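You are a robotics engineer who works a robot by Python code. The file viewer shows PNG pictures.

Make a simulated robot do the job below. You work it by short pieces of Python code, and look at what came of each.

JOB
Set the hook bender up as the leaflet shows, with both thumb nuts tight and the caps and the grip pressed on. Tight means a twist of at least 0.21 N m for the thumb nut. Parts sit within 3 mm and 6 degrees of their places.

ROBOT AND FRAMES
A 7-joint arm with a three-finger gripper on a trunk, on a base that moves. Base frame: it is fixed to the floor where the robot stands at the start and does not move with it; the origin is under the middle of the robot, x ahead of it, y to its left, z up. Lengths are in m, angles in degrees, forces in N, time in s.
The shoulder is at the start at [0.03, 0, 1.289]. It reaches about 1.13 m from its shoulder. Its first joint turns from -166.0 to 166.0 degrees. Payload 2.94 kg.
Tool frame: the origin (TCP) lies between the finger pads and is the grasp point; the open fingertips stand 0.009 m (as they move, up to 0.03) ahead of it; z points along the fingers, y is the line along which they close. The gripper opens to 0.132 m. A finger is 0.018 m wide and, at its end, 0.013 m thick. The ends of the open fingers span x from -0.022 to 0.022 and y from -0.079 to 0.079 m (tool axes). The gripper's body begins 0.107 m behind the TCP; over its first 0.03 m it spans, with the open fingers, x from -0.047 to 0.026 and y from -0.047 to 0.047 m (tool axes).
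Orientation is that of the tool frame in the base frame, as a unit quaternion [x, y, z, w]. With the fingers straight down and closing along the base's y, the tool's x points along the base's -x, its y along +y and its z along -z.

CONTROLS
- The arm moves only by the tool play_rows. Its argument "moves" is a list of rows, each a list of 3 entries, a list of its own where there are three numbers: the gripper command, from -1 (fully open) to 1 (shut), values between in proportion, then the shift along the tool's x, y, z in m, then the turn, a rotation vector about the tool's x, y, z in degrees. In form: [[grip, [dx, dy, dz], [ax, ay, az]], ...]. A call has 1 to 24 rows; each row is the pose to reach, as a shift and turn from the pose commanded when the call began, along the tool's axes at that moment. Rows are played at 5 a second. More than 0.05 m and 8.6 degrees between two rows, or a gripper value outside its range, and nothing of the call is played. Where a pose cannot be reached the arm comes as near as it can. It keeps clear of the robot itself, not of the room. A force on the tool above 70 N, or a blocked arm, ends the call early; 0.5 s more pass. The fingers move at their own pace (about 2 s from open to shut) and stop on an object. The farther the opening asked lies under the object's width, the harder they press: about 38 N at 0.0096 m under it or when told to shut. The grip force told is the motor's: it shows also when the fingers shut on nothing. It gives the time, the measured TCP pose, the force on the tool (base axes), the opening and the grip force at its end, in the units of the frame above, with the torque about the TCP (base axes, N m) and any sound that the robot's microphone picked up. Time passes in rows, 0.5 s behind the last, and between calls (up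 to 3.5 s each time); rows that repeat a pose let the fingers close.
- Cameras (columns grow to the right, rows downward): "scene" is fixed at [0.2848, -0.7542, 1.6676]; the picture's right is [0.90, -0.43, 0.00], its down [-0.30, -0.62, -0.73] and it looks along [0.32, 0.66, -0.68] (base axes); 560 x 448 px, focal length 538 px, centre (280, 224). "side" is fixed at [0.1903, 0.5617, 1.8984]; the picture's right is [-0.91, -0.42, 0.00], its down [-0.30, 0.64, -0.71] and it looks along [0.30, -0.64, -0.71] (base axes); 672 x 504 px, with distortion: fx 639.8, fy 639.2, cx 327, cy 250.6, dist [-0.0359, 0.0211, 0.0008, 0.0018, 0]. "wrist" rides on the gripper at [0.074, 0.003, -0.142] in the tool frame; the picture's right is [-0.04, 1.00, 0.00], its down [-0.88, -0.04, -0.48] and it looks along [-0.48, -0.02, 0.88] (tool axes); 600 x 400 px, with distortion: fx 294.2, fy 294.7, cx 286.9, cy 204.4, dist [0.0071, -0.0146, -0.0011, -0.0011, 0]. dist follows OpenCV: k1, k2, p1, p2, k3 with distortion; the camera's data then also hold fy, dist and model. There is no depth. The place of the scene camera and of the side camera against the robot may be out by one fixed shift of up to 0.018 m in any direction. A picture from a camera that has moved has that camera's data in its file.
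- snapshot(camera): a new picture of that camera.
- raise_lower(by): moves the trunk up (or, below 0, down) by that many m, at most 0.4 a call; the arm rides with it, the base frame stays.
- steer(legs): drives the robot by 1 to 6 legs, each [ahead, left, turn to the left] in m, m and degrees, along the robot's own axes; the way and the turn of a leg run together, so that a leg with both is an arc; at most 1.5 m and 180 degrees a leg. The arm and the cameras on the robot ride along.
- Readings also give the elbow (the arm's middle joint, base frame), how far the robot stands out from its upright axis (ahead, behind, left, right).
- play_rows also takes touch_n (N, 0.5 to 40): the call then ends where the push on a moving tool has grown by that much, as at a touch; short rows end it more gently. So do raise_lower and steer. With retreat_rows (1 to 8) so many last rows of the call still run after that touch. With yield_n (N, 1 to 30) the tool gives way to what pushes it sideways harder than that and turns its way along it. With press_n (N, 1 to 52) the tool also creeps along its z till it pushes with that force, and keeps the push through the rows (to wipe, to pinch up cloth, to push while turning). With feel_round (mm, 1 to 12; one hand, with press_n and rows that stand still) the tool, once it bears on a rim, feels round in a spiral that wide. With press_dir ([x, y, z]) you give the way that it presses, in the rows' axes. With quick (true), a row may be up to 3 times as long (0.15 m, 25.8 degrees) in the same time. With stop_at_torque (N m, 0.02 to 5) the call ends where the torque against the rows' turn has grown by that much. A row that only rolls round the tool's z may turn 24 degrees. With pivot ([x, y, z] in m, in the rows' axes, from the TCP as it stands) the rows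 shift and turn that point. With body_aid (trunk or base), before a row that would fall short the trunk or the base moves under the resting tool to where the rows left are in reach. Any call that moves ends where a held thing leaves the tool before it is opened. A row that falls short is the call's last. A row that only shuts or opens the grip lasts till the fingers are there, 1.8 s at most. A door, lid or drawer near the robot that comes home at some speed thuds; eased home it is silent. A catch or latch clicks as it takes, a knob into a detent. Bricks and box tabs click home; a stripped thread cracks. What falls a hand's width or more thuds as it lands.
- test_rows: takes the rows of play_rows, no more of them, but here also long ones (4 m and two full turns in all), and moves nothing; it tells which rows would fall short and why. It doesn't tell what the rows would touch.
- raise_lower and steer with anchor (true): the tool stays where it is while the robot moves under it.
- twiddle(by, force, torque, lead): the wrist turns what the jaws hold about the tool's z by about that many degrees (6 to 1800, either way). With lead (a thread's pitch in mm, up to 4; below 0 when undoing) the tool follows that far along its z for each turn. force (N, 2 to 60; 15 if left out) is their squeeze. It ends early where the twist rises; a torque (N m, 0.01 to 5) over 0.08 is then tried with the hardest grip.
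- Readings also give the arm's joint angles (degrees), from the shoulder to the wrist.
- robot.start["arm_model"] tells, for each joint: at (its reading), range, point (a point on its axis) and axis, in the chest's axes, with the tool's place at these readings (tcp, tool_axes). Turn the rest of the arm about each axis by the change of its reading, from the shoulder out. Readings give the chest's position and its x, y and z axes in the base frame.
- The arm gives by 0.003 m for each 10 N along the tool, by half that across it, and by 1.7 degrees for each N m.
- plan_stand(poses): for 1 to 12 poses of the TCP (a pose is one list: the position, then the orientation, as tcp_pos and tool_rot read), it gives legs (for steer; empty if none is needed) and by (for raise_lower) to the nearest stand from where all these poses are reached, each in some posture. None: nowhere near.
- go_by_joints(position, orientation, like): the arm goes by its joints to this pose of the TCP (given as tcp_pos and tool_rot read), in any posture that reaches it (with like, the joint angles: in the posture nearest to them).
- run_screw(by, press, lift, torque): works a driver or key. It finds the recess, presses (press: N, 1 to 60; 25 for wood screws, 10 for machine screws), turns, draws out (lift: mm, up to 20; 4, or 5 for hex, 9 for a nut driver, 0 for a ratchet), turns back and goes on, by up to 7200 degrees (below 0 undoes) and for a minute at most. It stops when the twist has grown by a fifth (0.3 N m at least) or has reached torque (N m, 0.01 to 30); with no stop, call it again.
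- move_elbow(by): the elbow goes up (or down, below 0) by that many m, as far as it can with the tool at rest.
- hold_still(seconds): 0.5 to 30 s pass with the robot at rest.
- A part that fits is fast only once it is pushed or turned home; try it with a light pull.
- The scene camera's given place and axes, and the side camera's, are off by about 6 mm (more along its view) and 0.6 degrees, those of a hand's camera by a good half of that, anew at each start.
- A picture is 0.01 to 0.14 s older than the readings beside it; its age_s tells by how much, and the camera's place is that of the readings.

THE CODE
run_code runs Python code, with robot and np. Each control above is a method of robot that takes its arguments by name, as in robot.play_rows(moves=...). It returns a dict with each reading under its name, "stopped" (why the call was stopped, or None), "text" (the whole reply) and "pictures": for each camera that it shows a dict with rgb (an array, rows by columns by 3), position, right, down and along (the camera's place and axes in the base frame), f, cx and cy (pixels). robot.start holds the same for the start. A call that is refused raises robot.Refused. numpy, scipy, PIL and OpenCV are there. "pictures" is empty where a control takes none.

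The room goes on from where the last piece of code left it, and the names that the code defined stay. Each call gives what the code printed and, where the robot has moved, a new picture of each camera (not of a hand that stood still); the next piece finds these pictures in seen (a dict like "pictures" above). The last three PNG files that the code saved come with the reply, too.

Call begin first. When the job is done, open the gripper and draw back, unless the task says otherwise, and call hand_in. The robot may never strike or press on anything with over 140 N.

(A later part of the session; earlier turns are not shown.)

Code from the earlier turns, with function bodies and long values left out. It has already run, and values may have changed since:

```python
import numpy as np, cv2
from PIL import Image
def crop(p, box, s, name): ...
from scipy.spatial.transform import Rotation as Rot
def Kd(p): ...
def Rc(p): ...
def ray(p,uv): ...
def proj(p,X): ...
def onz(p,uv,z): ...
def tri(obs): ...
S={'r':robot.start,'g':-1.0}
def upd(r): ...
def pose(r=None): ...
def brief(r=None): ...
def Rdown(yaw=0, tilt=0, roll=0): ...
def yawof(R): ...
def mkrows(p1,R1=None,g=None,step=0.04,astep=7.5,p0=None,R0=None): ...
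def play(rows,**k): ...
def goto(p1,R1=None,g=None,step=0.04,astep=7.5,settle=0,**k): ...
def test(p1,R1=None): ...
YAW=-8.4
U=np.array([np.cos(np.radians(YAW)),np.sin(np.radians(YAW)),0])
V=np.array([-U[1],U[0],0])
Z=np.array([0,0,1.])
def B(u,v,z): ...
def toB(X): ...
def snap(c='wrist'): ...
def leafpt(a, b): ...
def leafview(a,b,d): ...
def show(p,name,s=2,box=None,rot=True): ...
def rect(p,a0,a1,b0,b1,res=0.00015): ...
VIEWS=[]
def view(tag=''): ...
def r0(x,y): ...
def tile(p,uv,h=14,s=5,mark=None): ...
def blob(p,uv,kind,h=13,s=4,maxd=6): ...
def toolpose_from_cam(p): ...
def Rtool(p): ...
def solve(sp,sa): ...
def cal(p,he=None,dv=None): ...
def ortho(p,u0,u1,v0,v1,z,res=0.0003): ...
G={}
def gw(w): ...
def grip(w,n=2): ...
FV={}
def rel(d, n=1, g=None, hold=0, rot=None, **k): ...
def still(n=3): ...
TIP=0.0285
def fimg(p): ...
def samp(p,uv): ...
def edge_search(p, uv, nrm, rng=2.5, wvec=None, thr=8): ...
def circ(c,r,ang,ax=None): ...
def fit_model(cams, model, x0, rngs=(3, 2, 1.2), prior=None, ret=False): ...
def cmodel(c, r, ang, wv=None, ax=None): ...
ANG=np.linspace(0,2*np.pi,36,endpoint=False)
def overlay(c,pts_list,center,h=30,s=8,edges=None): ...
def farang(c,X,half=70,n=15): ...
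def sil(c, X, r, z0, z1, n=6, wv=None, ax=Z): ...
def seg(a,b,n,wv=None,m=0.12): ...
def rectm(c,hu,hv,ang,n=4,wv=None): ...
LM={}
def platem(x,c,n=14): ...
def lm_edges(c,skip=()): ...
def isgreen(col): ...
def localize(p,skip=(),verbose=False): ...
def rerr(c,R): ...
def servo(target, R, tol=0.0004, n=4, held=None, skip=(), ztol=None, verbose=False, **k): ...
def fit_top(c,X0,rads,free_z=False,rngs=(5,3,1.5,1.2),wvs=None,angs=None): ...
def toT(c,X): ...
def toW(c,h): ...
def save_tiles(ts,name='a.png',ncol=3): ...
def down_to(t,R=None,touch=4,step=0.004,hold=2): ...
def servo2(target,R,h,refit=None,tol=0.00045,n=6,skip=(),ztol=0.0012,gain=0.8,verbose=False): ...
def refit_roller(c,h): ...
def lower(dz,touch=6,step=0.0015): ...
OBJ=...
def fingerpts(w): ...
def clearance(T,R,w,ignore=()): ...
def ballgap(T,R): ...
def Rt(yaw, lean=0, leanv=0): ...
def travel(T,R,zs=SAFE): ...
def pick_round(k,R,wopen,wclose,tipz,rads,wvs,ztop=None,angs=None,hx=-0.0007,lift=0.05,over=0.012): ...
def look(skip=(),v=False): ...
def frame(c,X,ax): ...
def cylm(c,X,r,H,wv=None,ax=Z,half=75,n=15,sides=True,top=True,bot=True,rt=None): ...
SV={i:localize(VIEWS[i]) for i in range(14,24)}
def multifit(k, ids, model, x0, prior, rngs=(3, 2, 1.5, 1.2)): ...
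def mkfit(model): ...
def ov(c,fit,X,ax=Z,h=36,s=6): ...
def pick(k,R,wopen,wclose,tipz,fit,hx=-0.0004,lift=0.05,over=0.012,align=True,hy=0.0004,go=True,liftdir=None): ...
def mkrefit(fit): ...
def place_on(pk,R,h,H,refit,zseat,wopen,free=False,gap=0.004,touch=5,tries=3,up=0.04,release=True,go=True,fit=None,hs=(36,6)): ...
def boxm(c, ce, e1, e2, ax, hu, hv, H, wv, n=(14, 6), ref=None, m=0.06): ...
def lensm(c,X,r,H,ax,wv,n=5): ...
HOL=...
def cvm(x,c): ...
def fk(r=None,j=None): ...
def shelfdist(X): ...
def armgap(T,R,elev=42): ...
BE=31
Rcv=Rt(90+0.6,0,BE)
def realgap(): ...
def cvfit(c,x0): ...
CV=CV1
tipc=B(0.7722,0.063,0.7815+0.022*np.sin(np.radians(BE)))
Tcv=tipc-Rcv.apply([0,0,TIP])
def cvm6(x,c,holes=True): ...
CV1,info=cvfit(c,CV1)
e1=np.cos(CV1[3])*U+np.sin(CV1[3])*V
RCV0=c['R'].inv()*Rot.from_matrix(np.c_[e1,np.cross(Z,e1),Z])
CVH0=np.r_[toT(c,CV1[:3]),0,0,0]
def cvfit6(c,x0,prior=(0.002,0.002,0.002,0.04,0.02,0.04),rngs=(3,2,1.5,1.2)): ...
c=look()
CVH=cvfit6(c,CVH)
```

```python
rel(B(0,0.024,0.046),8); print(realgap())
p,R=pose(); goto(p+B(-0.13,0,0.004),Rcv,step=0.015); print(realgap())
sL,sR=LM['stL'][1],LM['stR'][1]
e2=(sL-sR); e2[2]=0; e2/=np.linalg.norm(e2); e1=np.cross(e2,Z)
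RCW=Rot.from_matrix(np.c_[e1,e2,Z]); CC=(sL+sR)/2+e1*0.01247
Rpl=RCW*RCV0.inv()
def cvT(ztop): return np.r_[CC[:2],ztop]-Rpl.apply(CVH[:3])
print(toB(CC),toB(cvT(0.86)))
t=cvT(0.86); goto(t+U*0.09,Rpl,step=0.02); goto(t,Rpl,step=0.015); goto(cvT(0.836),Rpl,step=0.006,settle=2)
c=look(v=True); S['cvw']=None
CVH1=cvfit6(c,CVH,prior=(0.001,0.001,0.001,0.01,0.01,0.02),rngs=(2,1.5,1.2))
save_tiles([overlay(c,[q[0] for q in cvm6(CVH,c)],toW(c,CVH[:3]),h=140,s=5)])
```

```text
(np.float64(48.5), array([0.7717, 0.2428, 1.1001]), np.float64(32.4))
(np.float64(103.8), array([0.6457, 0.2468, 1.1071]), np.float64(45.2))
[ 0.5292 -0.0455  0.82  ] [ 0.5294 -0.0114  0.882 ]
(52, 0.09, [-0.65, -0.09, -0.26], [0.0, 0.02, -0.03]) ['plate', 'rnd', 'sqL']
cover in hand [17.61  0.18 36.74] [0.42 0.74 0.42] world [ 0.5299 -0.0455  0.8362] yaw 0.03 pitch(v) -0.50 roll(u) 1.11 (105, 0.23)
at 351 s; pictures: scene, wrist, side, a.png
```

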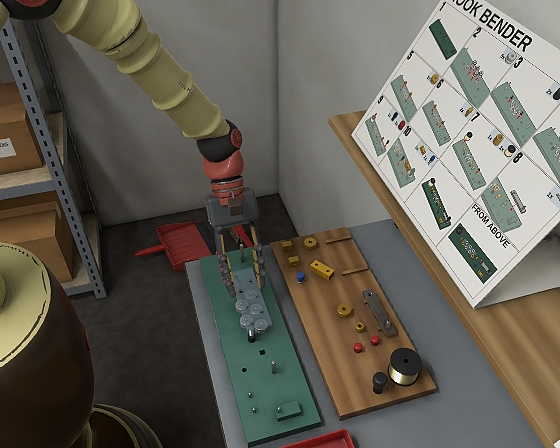

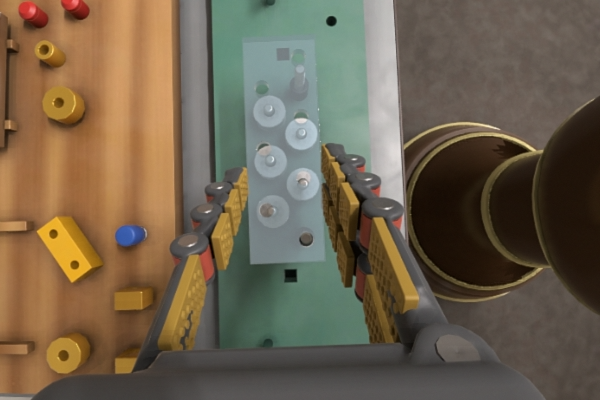

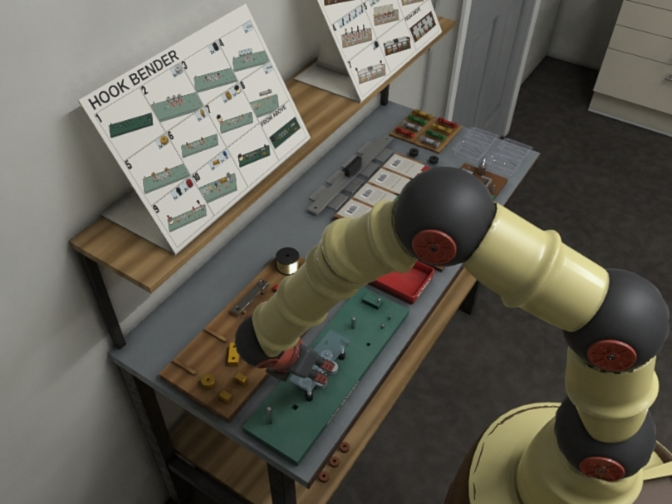

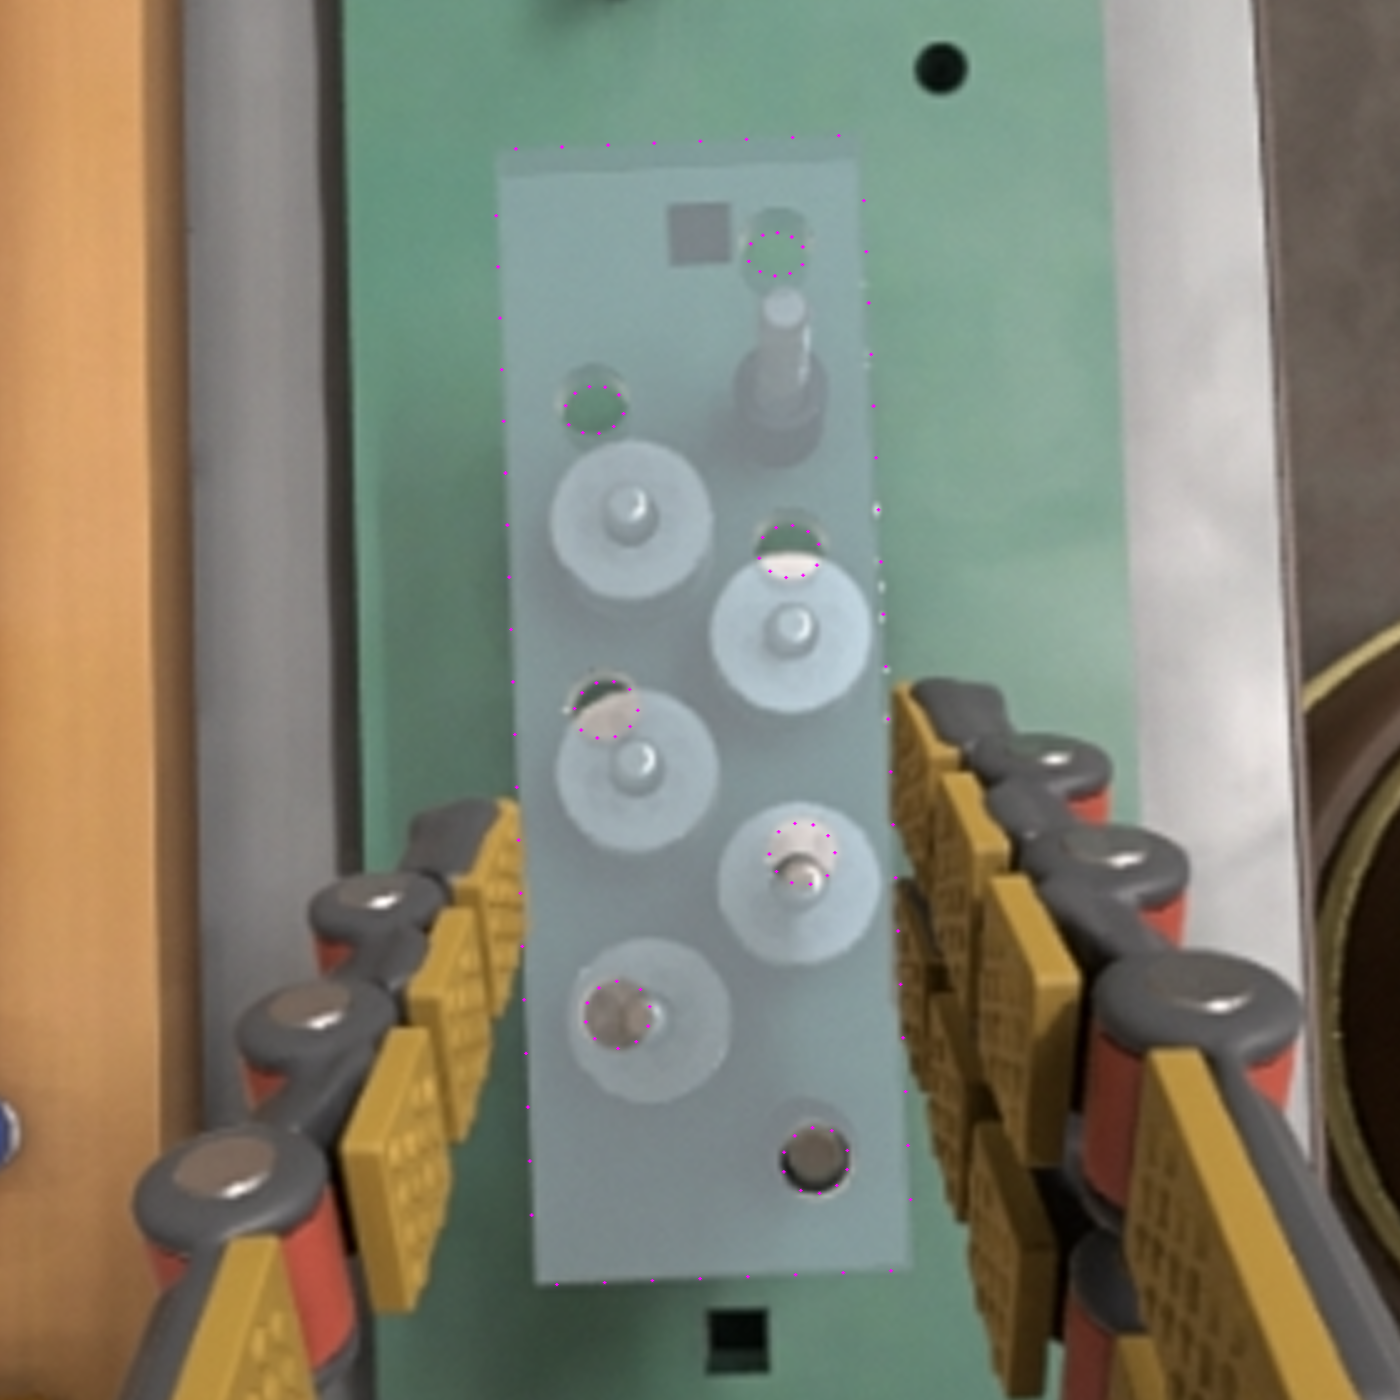

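```python
_isgreen=isgreen
def isgreen(col): return np.ones(col.shape[:-1],bool) if S.get('thru') else _isgreen(col)
def cv_err(c):
    ce=toW(c,CVH[:3]); Rr=c['R']*Rot.from_rotvec(CVH[3:6]*[0,0,0])*RCV0; a1,a2,ax=Rr.as_matrix().T
    hs=[ce+a1*a+a2*b-ax*0.0055 for a,b in HOL[[0,3]]]
    eL,eR=toB(sL-hs[0]),toB(sR-hs[1]); return eL,eR
S['thru']=True
SK=('stL','spool')
for it in range(7):
    c=look(SK); eL,eR=cv_err(c); e=(eL+eR)/2; yaw=-(eL[0]-eR[0])/0.12
    print((eL*1000).round(2),(eR*1000).round(2),round(np.degrees(yaw),2),c['info'][:2],c['used'])
    ez=e[2]+0.003
    if max(np.linalg.norm(eL[:2]),np.linalg.norm(eR[:2]))<0.0005 and abs(ez)<0.0015: break
    d=B(e[0]*0.8,e[1]*0.8,ez); rot=None
    if abs(yaw)>np.radians(0.2):
        rot=Z*np.degrees(yaw)*0.8; d=d-np.cross(Z*yaw*0.8,c['R'].apply(CVH[:3]))
    rel(d,2,hold=2,rot=rot)
save_tiles([overlay(c,[q[0] for q in cvm6(CVH,c)],toW(c,CVH[:3]),h=140,s=5)])
```

```text
[ -0.32   0.05 -11.16] [ -1.25   0.16 -10.79] -0.44 (80, 0.09) ['b2', 'f1', 'f2', 'plate', 'rnd', 'sqL', 'sqR']
[ 0.21 -0.58 -3.16] [ 0.34 -0.47 -2.78] 0.06 (95, 0.14) ['b1', 'b2', 'f2', 'plate', 'rnd', 'sqL', 'sqR', 'stR']
[-0.47 -0.61 -2.45] [-0.34 -0.5  -2.19] 0.06 (95, 0.14) ['b1', 'b2', 'f2', 'plate', 'rnd', 'sqL', 'sqR', 'stR']
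[ 0.37  0.21 -2.95] [ 0.59  0.31 -2.59] 0.11 (95, 0.14) ['b1', 'f2', 'plate', 'rnd', 'sqL', 'sqR', 'stR']
[-0.15  0.15 -3.29] [-0.    0.26 -2.98] 0.07 (85, 0.14) ['b1', 'f2', 'plate', 'rnd', 'sqL', 'sqR', 'stR']
at 354 s; pictures: scene, wrist, side, a.png
```

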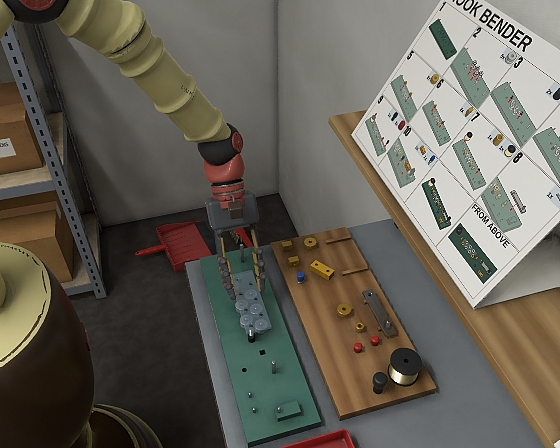

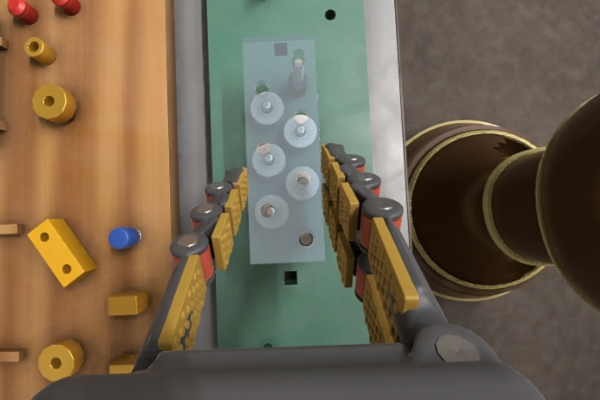

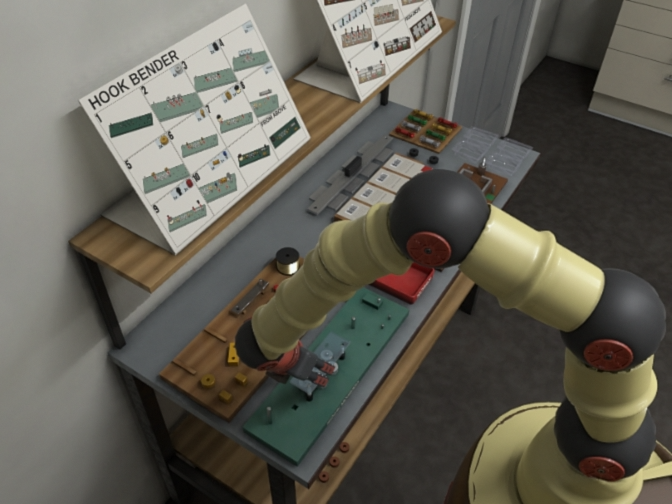

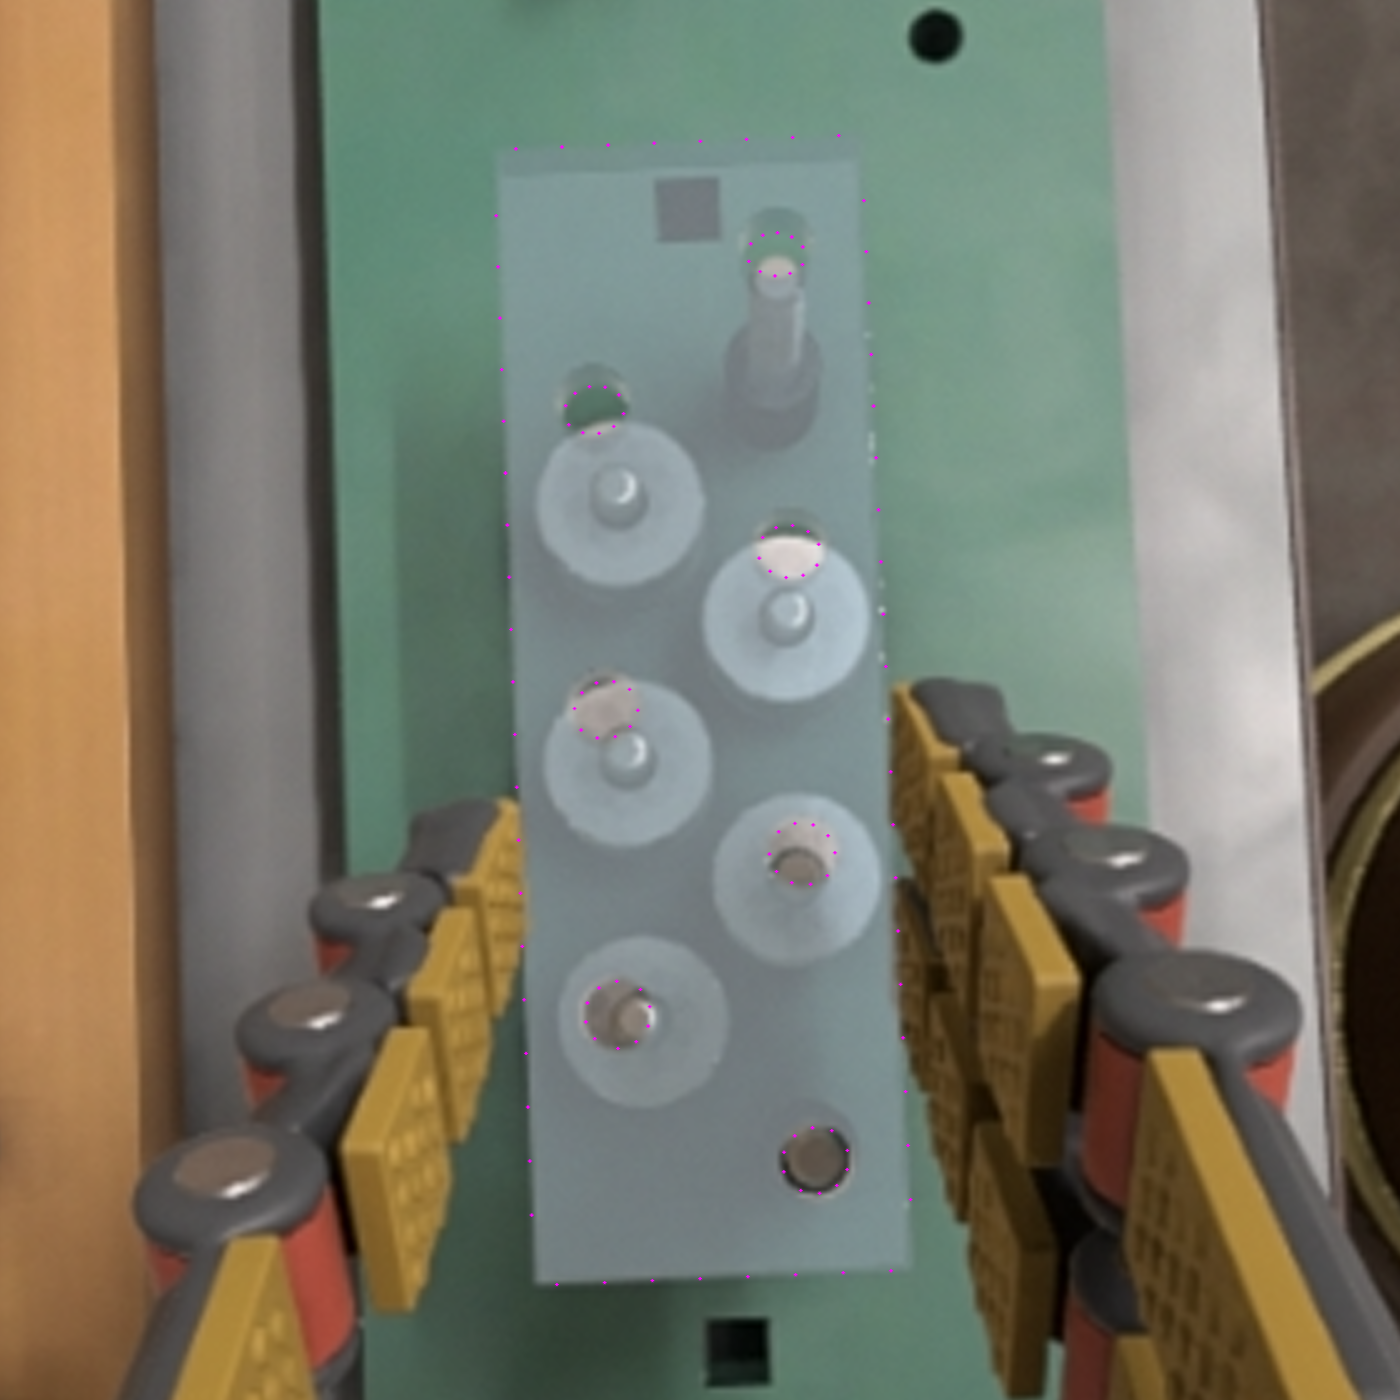

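```python
for dz in (0.009,0.012):
    st=lower(dz,touch=3.5,step=0.001)
    c=look(SK); eL,eR=cv_err(c); print((eL*1000).round(2),(eR*1000).round(2),c['info'][:2]); x_=cvfit6(c,CVH,prior=(0.001,0.001,0.001,0.02,0.01,0.02),rngs=(2,1.5,1.2))
    if st: break
save_tiles([overlay(c,[q[0] for q in cvm6(CVH,c)],toW(c,CVH[:3]),h=140,s=4)])
```

```text
lower 9.0 free z 0.8418 F [0.3, 0.08, -0.61] T [0.0, -0.03, 0.0] w 0.0476 [] None
[-0.43  0.82  5.44] [-0.23  0.93  5.77] (99, 0.14)
cover in hand [17.55  0.04 36.87] [-0.1   0.6   0.11] world [ 0.5295 -0.0464  0.8194] yaw -0.49 pitch(v) -0.37 roll(u) 0.49 (97, 0.21)
lower 12.0 free z 0.8315 F [0.01, -0.07, -0.31] T [0.03, 0.0, 0.01] w 0.0476 [] None
[-0.2   0.13 17.34] [-0.06  0.24 17.65] (116, 0.25)
cover in hand [17.28  0.09 36.95] [0.4  1.04 0.37] world [ 0.5292 -0.0455  0.8073] yaw -0.43 pitch(v) -0.81 roll(u) 1.04 (104, 0.2)
at 360 s; pictures: scene, wrist, side, a.png
```

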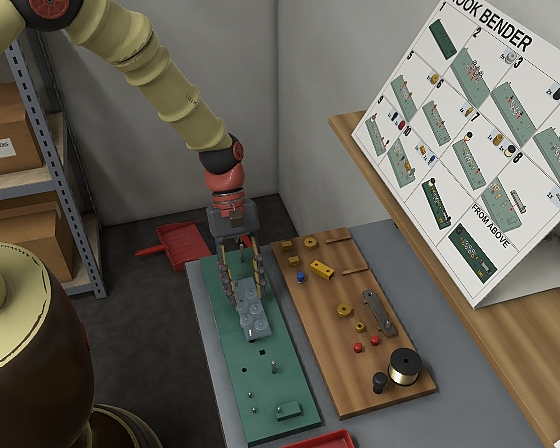

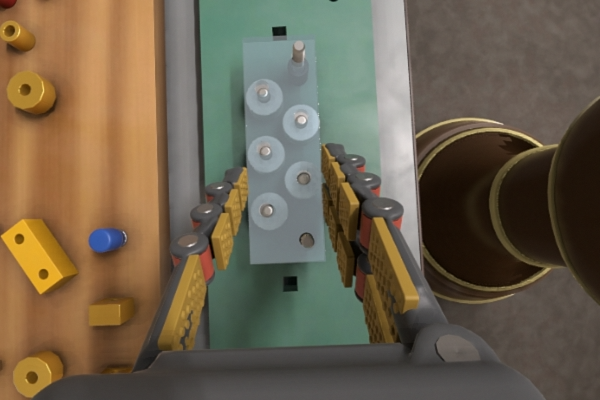

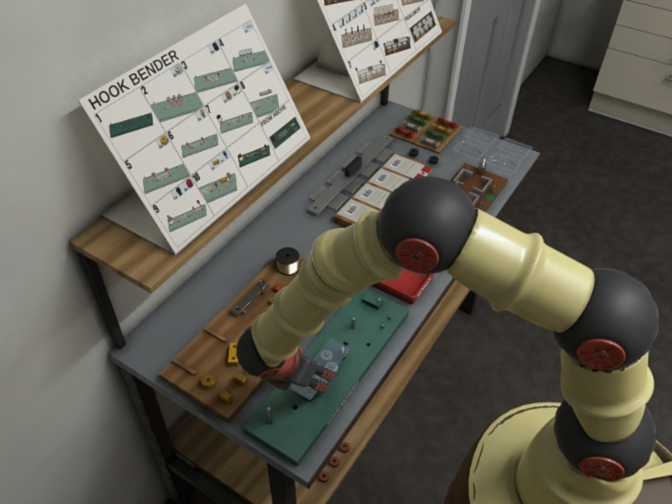

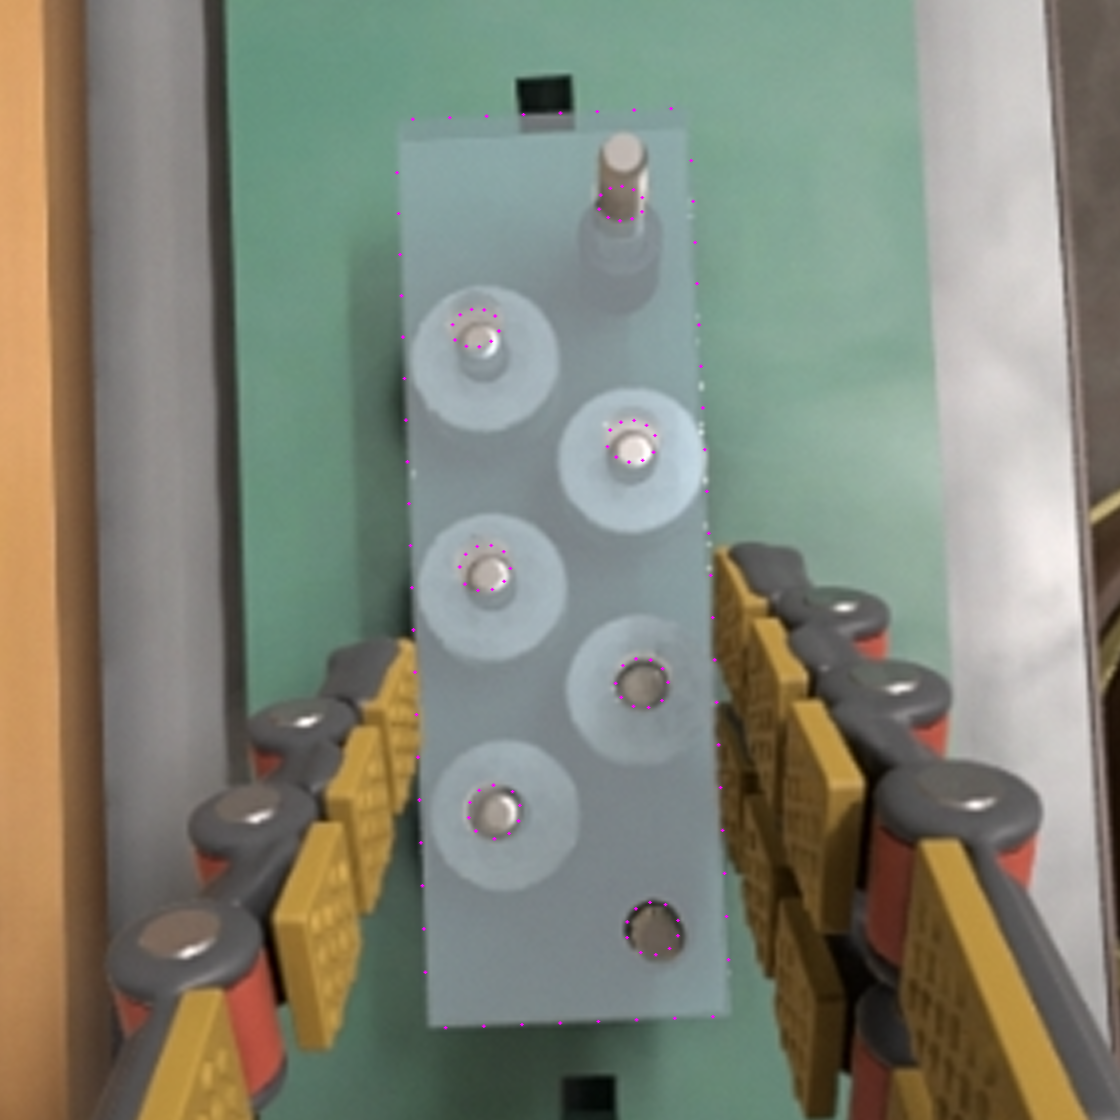

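```python
st=lower(0.010,touch=4,step=0.0008)
c=look(SK); eL,eR=cv_err(c); print((eL*1000).round(2),(eR*1000).round(2),c['info'][:2]); x_=cvfit6(c,CVH,prior=(0.001,0.001,0.001,0.02,0.01,0.02),rngs=(2,1.5,1.2))
zt=toW(c,CVH[:3])[2]; print('top',zt)
ts=[overlay(c,[],toW(c,CVH[:3]),h=140,s=3)]
if zt<0.8035:
    grip(0.060,3); rel(-Rpl.apply([0,0,0.05]),6,hold=2)
    c=look(SK); ts.append(overlay(c,[],np.r_[CC[:2],0.80],h=140,s=3))
save_tiles(ts)
```

```text
lower 10.0 touch z 0.8234 F [-0.6, -0.8, 2.4] T [0.06, 0.01, -0.01] w 0.0476 [] stopped in row 12: the force on the tool changed by as much as was asked; the commanded pose now lies on the row's line, as far along as the tool got
[-0.46  0.29 24.  ] [-0.37  0.4  24.1 ] (114, 0.15)
cover in hand [17.27  0.05 36.95] [-0.07  1.    0.06] world [ 0.5296 -0.0456  0.8007] yaw -0.39 pitch(v) -0.88 roll(u) 0.32 (105, 0.16)
top 0.8014790815375846
at 366 s; pictures: scene, wrist, side, a.png
```

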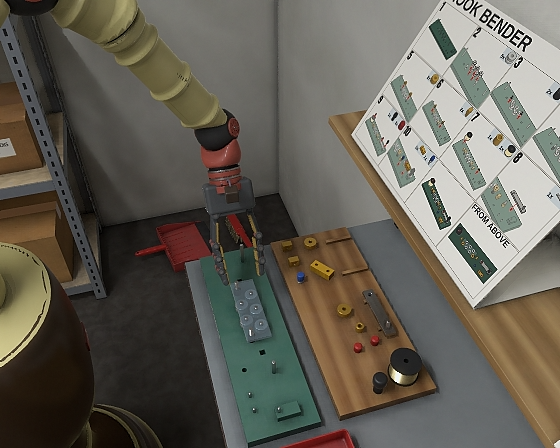

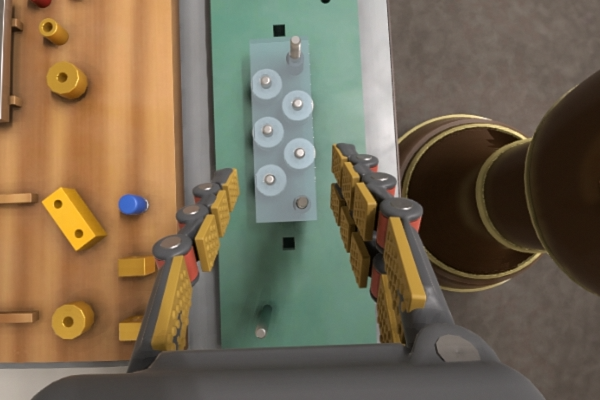

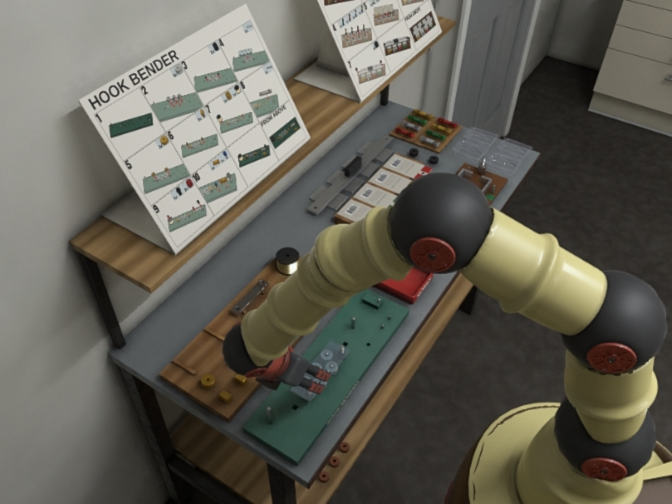

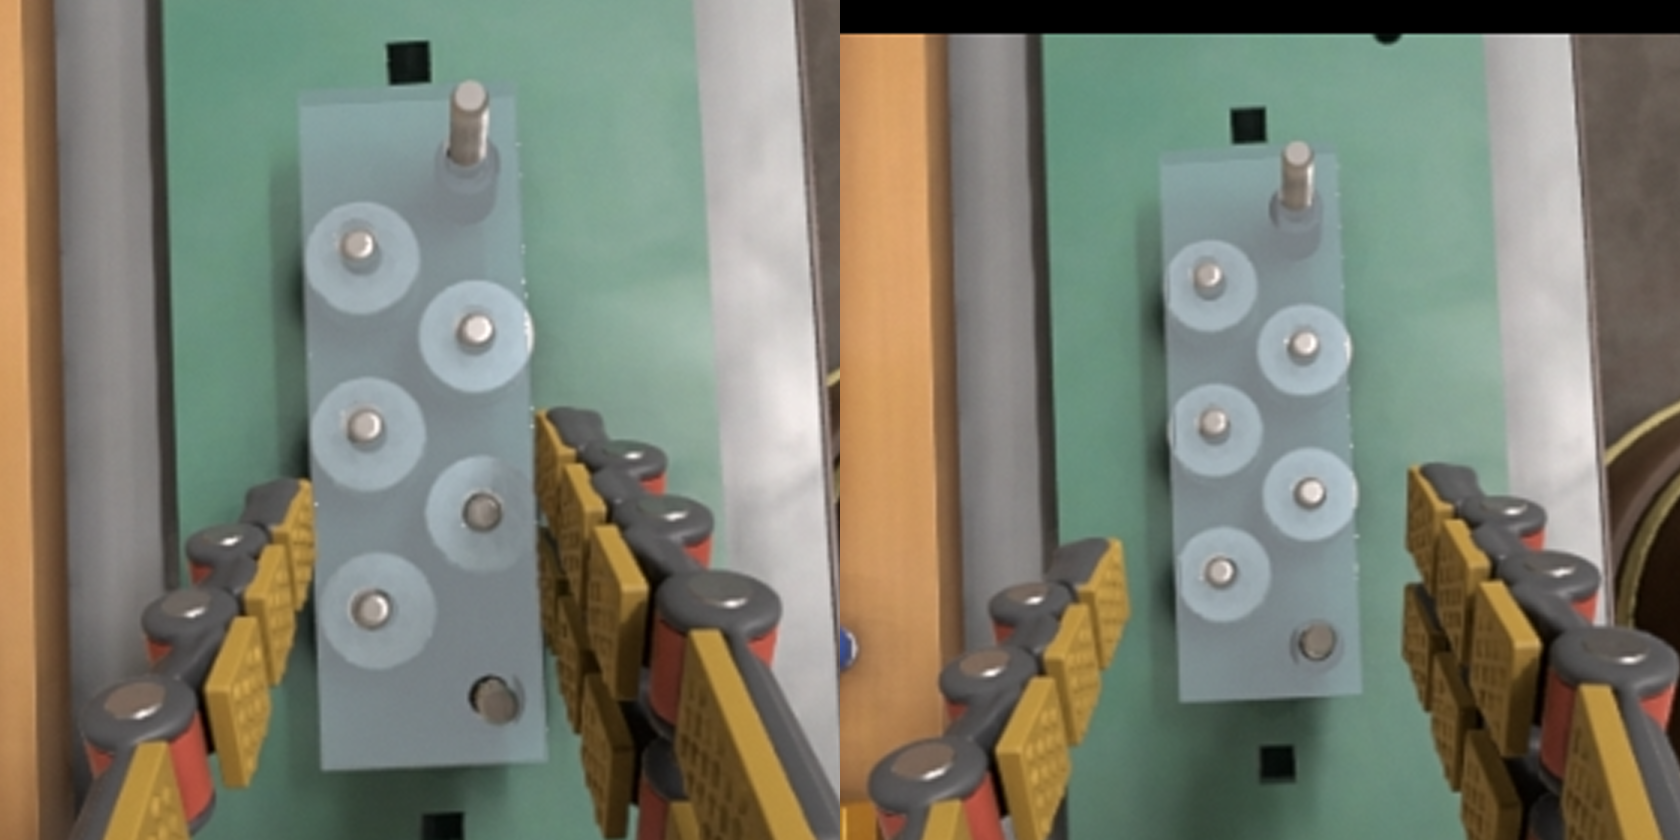

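```python
S['thru']=False
for k in ['b1','b2','b3','f1','f2']: LM_old=None
OBJ.update({'cover%d_%d'%(i,j):(np.array([uu,vv]),0.012,0.8015) for i,vv in enumerate(np.linspace(-0.1075,0.0165,16)) for j,uu in enumerate((0.5172,0.5412))})
for k in [k for k in OBJ if k.startswith('cv')]: OBJ.pop(k)
BRS=[0,-0.7,0.7]
def polym(c,X,rc,a0,ax=Z,wv=BRS,n=12,which=None,e=None):
    e1=U-ax*(U@ax) if e is None else e; e1=e1/np.linalg.norm(e1); e2=np.cross(ax,e1)
    q=circ(X,rc,a0+np.arange(n+1)*2*np.pi/n,(e1,e2))
    return [seg(q[i],q[i+1],3,wv,0.25) for i in range(n) if which is None or i in which]
recent=[v for v in VIEWS if abs(v['tcp'][2]-0.85)<0.06]
def goodviews(X,n=8,maxd=0.26):
    out=[]
    for i,v in enumerate(VIEWS):
        if i<14: continue
        c=cal(v); d=X-c['position']; Xc=d@Rc(c)
        if Xc[2]<0.05 or np.linalg.norm(d)>maxd: continue
        uv=proj(c,X)[0]
        if not(30<uv[0]<570 and 25<uv[1]<130) and not (30<uv[0]<150 and 25<uv[1]<170): continue
        if all(np.linalg.norm(c['position']-o[1])>0.035 for o in out): out.append((i,c['position']))
    return [o[0] for o in out][:n]
for k in ('n1','n2'): print(k,goodviews(G[k],12))
ids=goodviews(G['n1'],10)
for i in ids+goodviews(G['n2'],10):
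    if i not in SV:
        try: SV[i]=localize(VIEWS[i]); assert SV[i]['info'][0]>=20
        except Exception: SV[i]=cal(VIEWS[i])
save_tiles([overlay(SV[i],[],G['n1']-Z*0.006,h=32,s=5) for i in ids]+[overlay(SV[i],[],G['n2']-Z*0.006,h=32,s=5) for i in goodviews(G['n2'],5)],ncol=5)
```

```text
n1 [32, 79, 122, 124]
n2 [21, 62]
at 366 s; pictures: a.png
```

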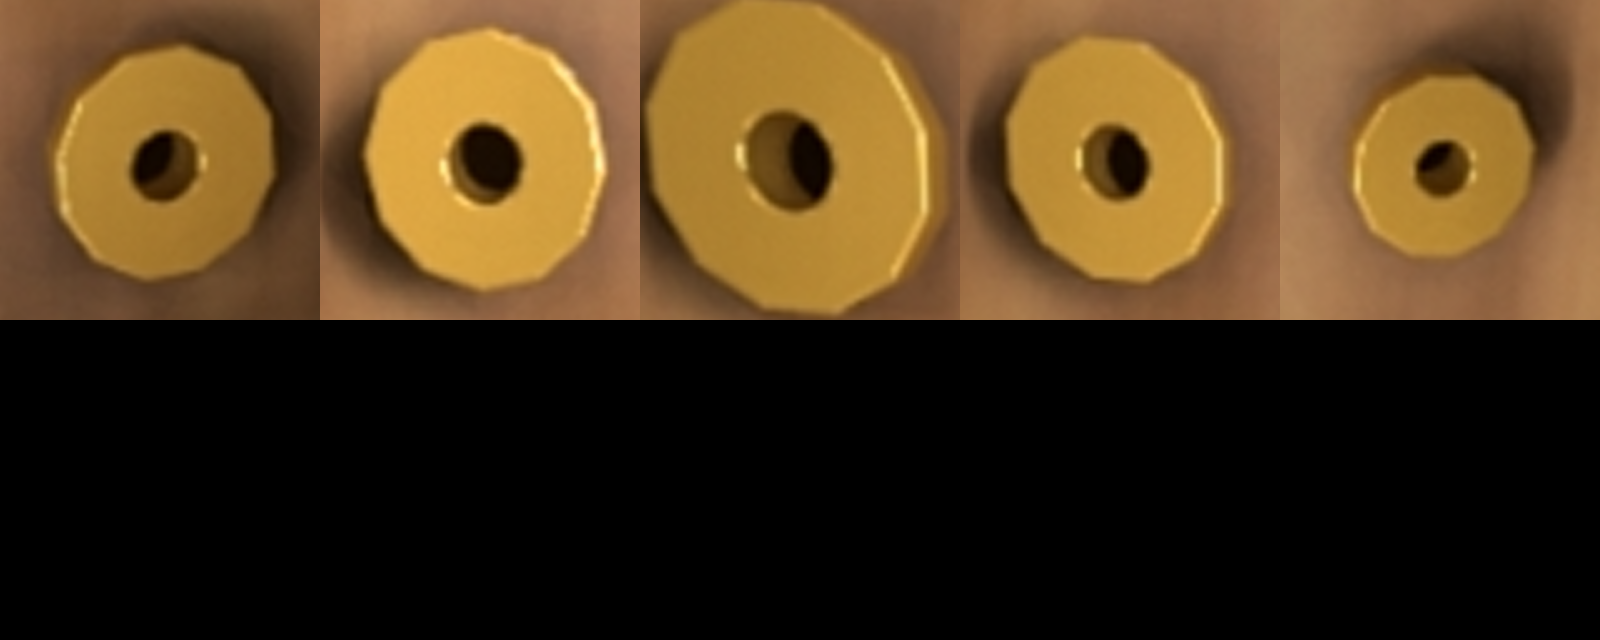

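```python
def nutm(x,c): return polym(c,x[:3],x[3],x[4])+[cmodel(x[:3],x[5],ANG[::2],[.5,.5,0])]
NUT={}
ts=[]
for k,ids in (('n1',[15,18,22,32,79]),('n2',[14,19,21,62,20])):
    best=None
    for a0 in np.radians([0,10,20]):
        cams=[SV[i] for i in ids]
        x,info=fit_model(cams,nutm,np.r_[G[k][:2],0.7973,0.014,a0,0.004],rngs=(2.5,1.5,1.2))
        if best is None or info[1]<best[1][1]: best=(x,info)
    x,t_=multifit(k,ids,nutm,best[0],[0.002,0.002,0.002,0.001,0.2,0.001]); NUT[k]=x; G[k]=x[:3].copy(); print('corner angle',np.degrees(x[4])%30); ts.append(t_)
low=[(cal(VIEWS[13]),'n1'),(cal(FV[0.06]),'n2'),(SV[17],'n1'),(SV[21],'n1'),(cal(VIEWS[2]),'n2')]
ts.append(np.hstack([overlay(c,[circ(G[k]-Z*(G[k][2]-0.7805),0.014,ANG[::2])],G[k]-Z*0.008,h=26,s=6) for c,k in low]))
Image.fromarray(np.vstack(ts)).save('a.png')
```

```text
n1 [ 0.7094 -0.0987  0.7966] [  14.09 -126.09    4.21] (269, 0.11)
corner angle 22.775537054058137
n2 [0.707  0.0996 0.7966] [ 14.11 198.77   4.2 ] (206, 0.09)
corner angle 11.388781924648725
at 366 s; pictures: a.png
```

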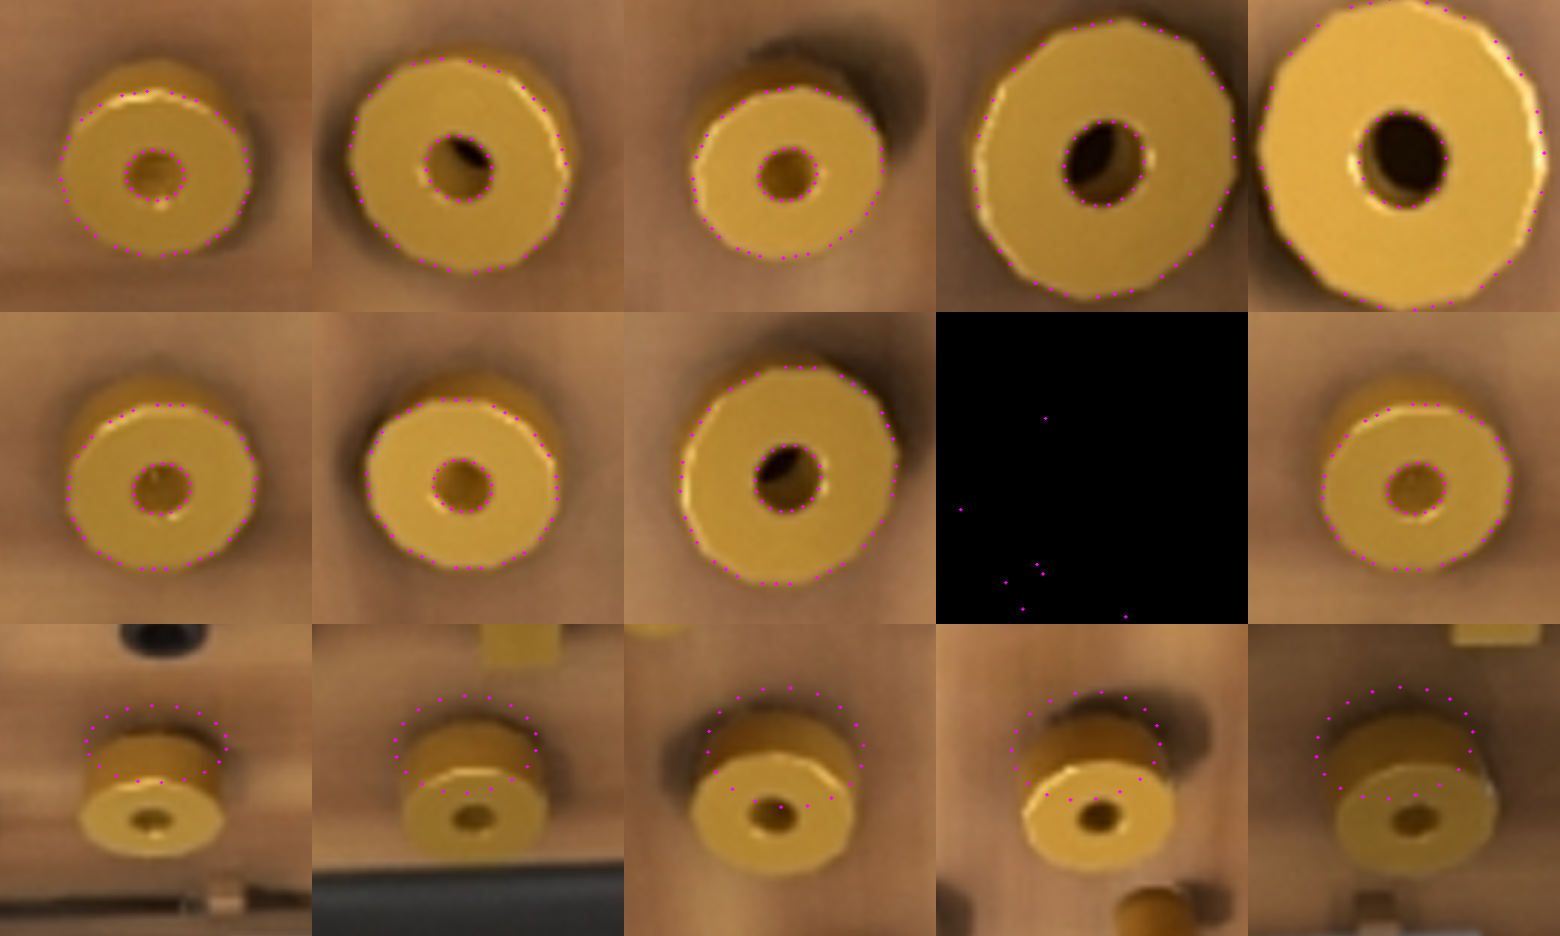

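```python
def mknutfit(a0):
    st={'a':a0}
    def model(c,X,ax,a=None): 
        a=st['a'] if a is None else a
        return polym(c,X,0.0141,a,ax)+[cmodel(X,0.0042,ANG[::2],[.5,.5,0],frame(c,X,ax))]
    def fit(c,X0,ax=Z,rngs=(4,2.5,1.5,1.2)):
        if 'yaw' in st and st.get('held'): st['a']+=np.radians((yawof(c['R'])-st['yaw']+180)%360-180)
        x,info=fit_model([c],lambda x,cc:model(cc,np.r_[x[:2],X0[2]],ax,x[2]),np.r_[X0[:2],st['a']],rngs=rngs,prior=[0.004,0.004,0.1])
        st['a']=x[2]; st['yaw']=yawof(c['R'])
        return np.r_[x[:2],X0[2]],info+(round((np.degrees(x[2])+15-(st['yaw']-YAW)+15)%30-15,1),)
    fit.model=model; fit.st=st
    return fit
fit_n=mknutfit(NUT['n1'][4])
h=pick('n1',Rt(97.8,2.5),0.038,0.021,0.7862,fit_n,hx=0,hy=0.0003); print(realgap())
fit_n.st['held']=True
```

```text
clear ['12.3', 'lv2', '4.2'] ball 10.8 14.6
seen [ 0.7097 -0.0986  0.7966] (37, 0.16, np.float64(0.0))
servo end 3 [ 0.92 -0.05 -0.66] h [ 0.    0.3  18.09] [-0.01 -0.05 -0.19] (34, 0.13)
down [-1.62  0.39  0.75] (46, 0.11, np.float64(-0.8))
down [-0.17  0.21  0.31] (45, 0.15, np.float64(-0.5))
t=378.7 p [ 0.6881 -0.2011  0.8147] z [ 0.038 -0.004 -0.999] yaw 89.5 F [0.9, 0.2, 0.2] T [0.0, 0.01, -0.02] w 0.0264 17.6 stop None
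held [-0.2   0.37 17.97] (19, 0.14, np.float64(3.0))
t=380.3 p [ 0.687  -0.202   0.8653] z [ 0.038 -0.004 -0.999] yaw 89.5 F [1.0, 0.7, -0.9] T [0.0, -0.02, 0.01] w 0.0264 17.4 stop None
lifted [-0.27  0.38 17.97] (17, 0.08, np.float64(2.9))
(np.float64(23.7), array([ 0.6977, -0.0992,  1.1331]), np.float64(42.1))
at 380 s; pictures: scene, wrist, side, a.png
```

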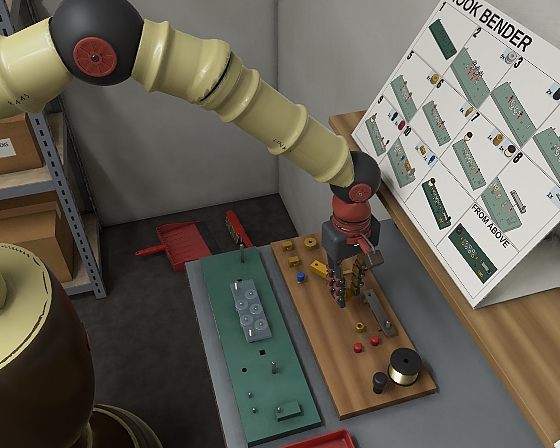

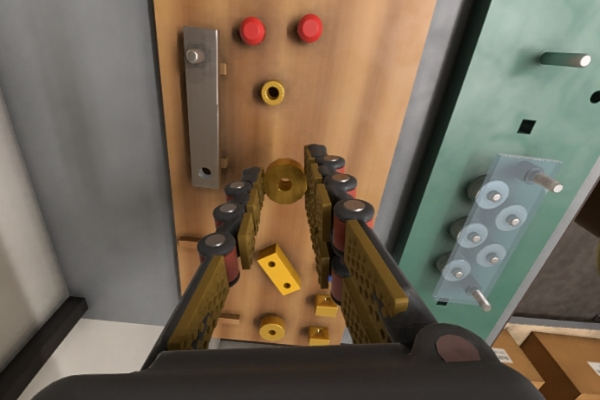

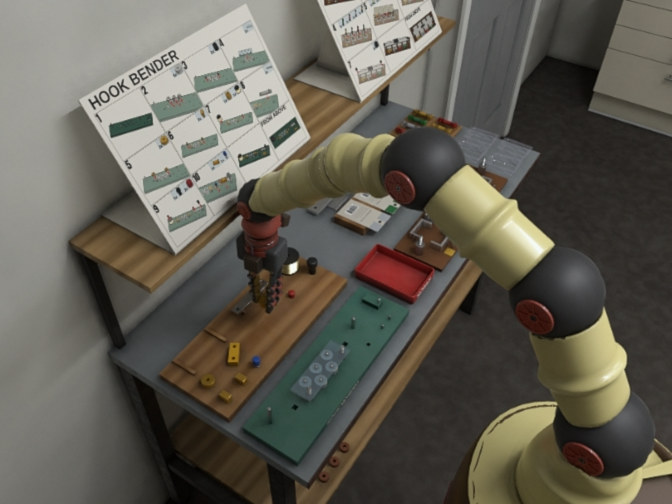

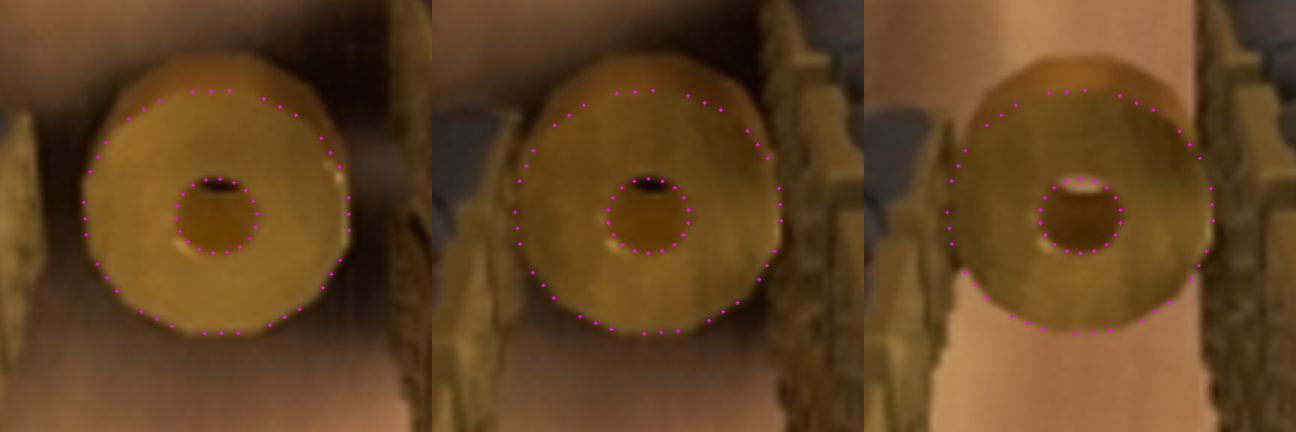

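```python
Rn=Rt(135); pin=LM['stR'][1]; t=pin+Z*(0.016+0.004)
p,R=pose(); goto(p+B(-0.04,0,0.02),R)
travel(t-Rn.apply(h),Rn); print(S['r']['joint angles'])
SK=('b1','b2','b3','f1','f2')
fit_n.st['a']-=np.radians(2.9)
c,h=servo2(t,Rn,h,mkrefit(fit_n),skip=SK+('stR',),tol=0.00035,n=8,verbose=True); print(S['fi'],c['used'])
ax=c['R'].apply([0,0,-1]); X=toW(c,h)
save_tiles([overlay(c,[q[0] for q in fit_n.model(c,X,ax)]+[q[0] for q in polym(c,X-ax*0.01,0.0141,fit_n.st['a'],ax)],X,h=45,s=9)])
```

```text
[21.4, 11.9, 35.9, 100.0, 0.2, 32.1, -148.3]
  servo [0.01 1.08 2.17] [ 0.05  0.38 17.97] [ 0.03 -0.05 -0.26] (130, 0.15)
  servo [ 0.54 -0.22 -0.1 ] [-0.01  0.4  17.97] [ 0.01 -0.05 -0.26] (130, 0.09)
  servo [ 0.5  -0.07 -0.12] [-0.03  0.41 17.97] [ 0.01 -0.05 -0.26] (133, 0.11)
  servo [ 0.65 -0.34 -0.1 ] [-0.31  0.32 17.97] [ 0.01 -0.04 -0.26] (130, 0.11)
  servo [-0.47 -0.06 -0.27] [-0.27  0.24 17.97] [-0.   -0.05 -0.25] (133, 0.13)
  servo [-0.4  -0.04 -0.31] [-0.27  0.29 17.97] [-0.01 -0.06 -0.25] (132, 0.13)
  servo [-0.35  0.02 -0.29] [-0.27  0.33 17.97] [-0.01 -0.05 -0.24] (131, 0.12)
  servo [0.89 0.64 0.39] [-0.28  0.28 17.97] [ 0.05 -0.01 -0.25] (130, 0.12)
  servo [-0.35 -0.18  0.09] [-0.29  0.3  17.97] [-0.02 -0.04 -0.25] (129, 0.1)
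servo end 8 [-0.35 -0.18  0.09] h [-0.29  0.3  17.97] [-0.02 -0.04 -0.25] (129, 0.1)
(29, 0.16, np.float64(-9.5)) ['piv', 'plate', 'rnd', 'sqL', 'sqR', 'stL', 'y1', 'y2']
at 390 s; pictures: scene, wrist, side, a.png
```

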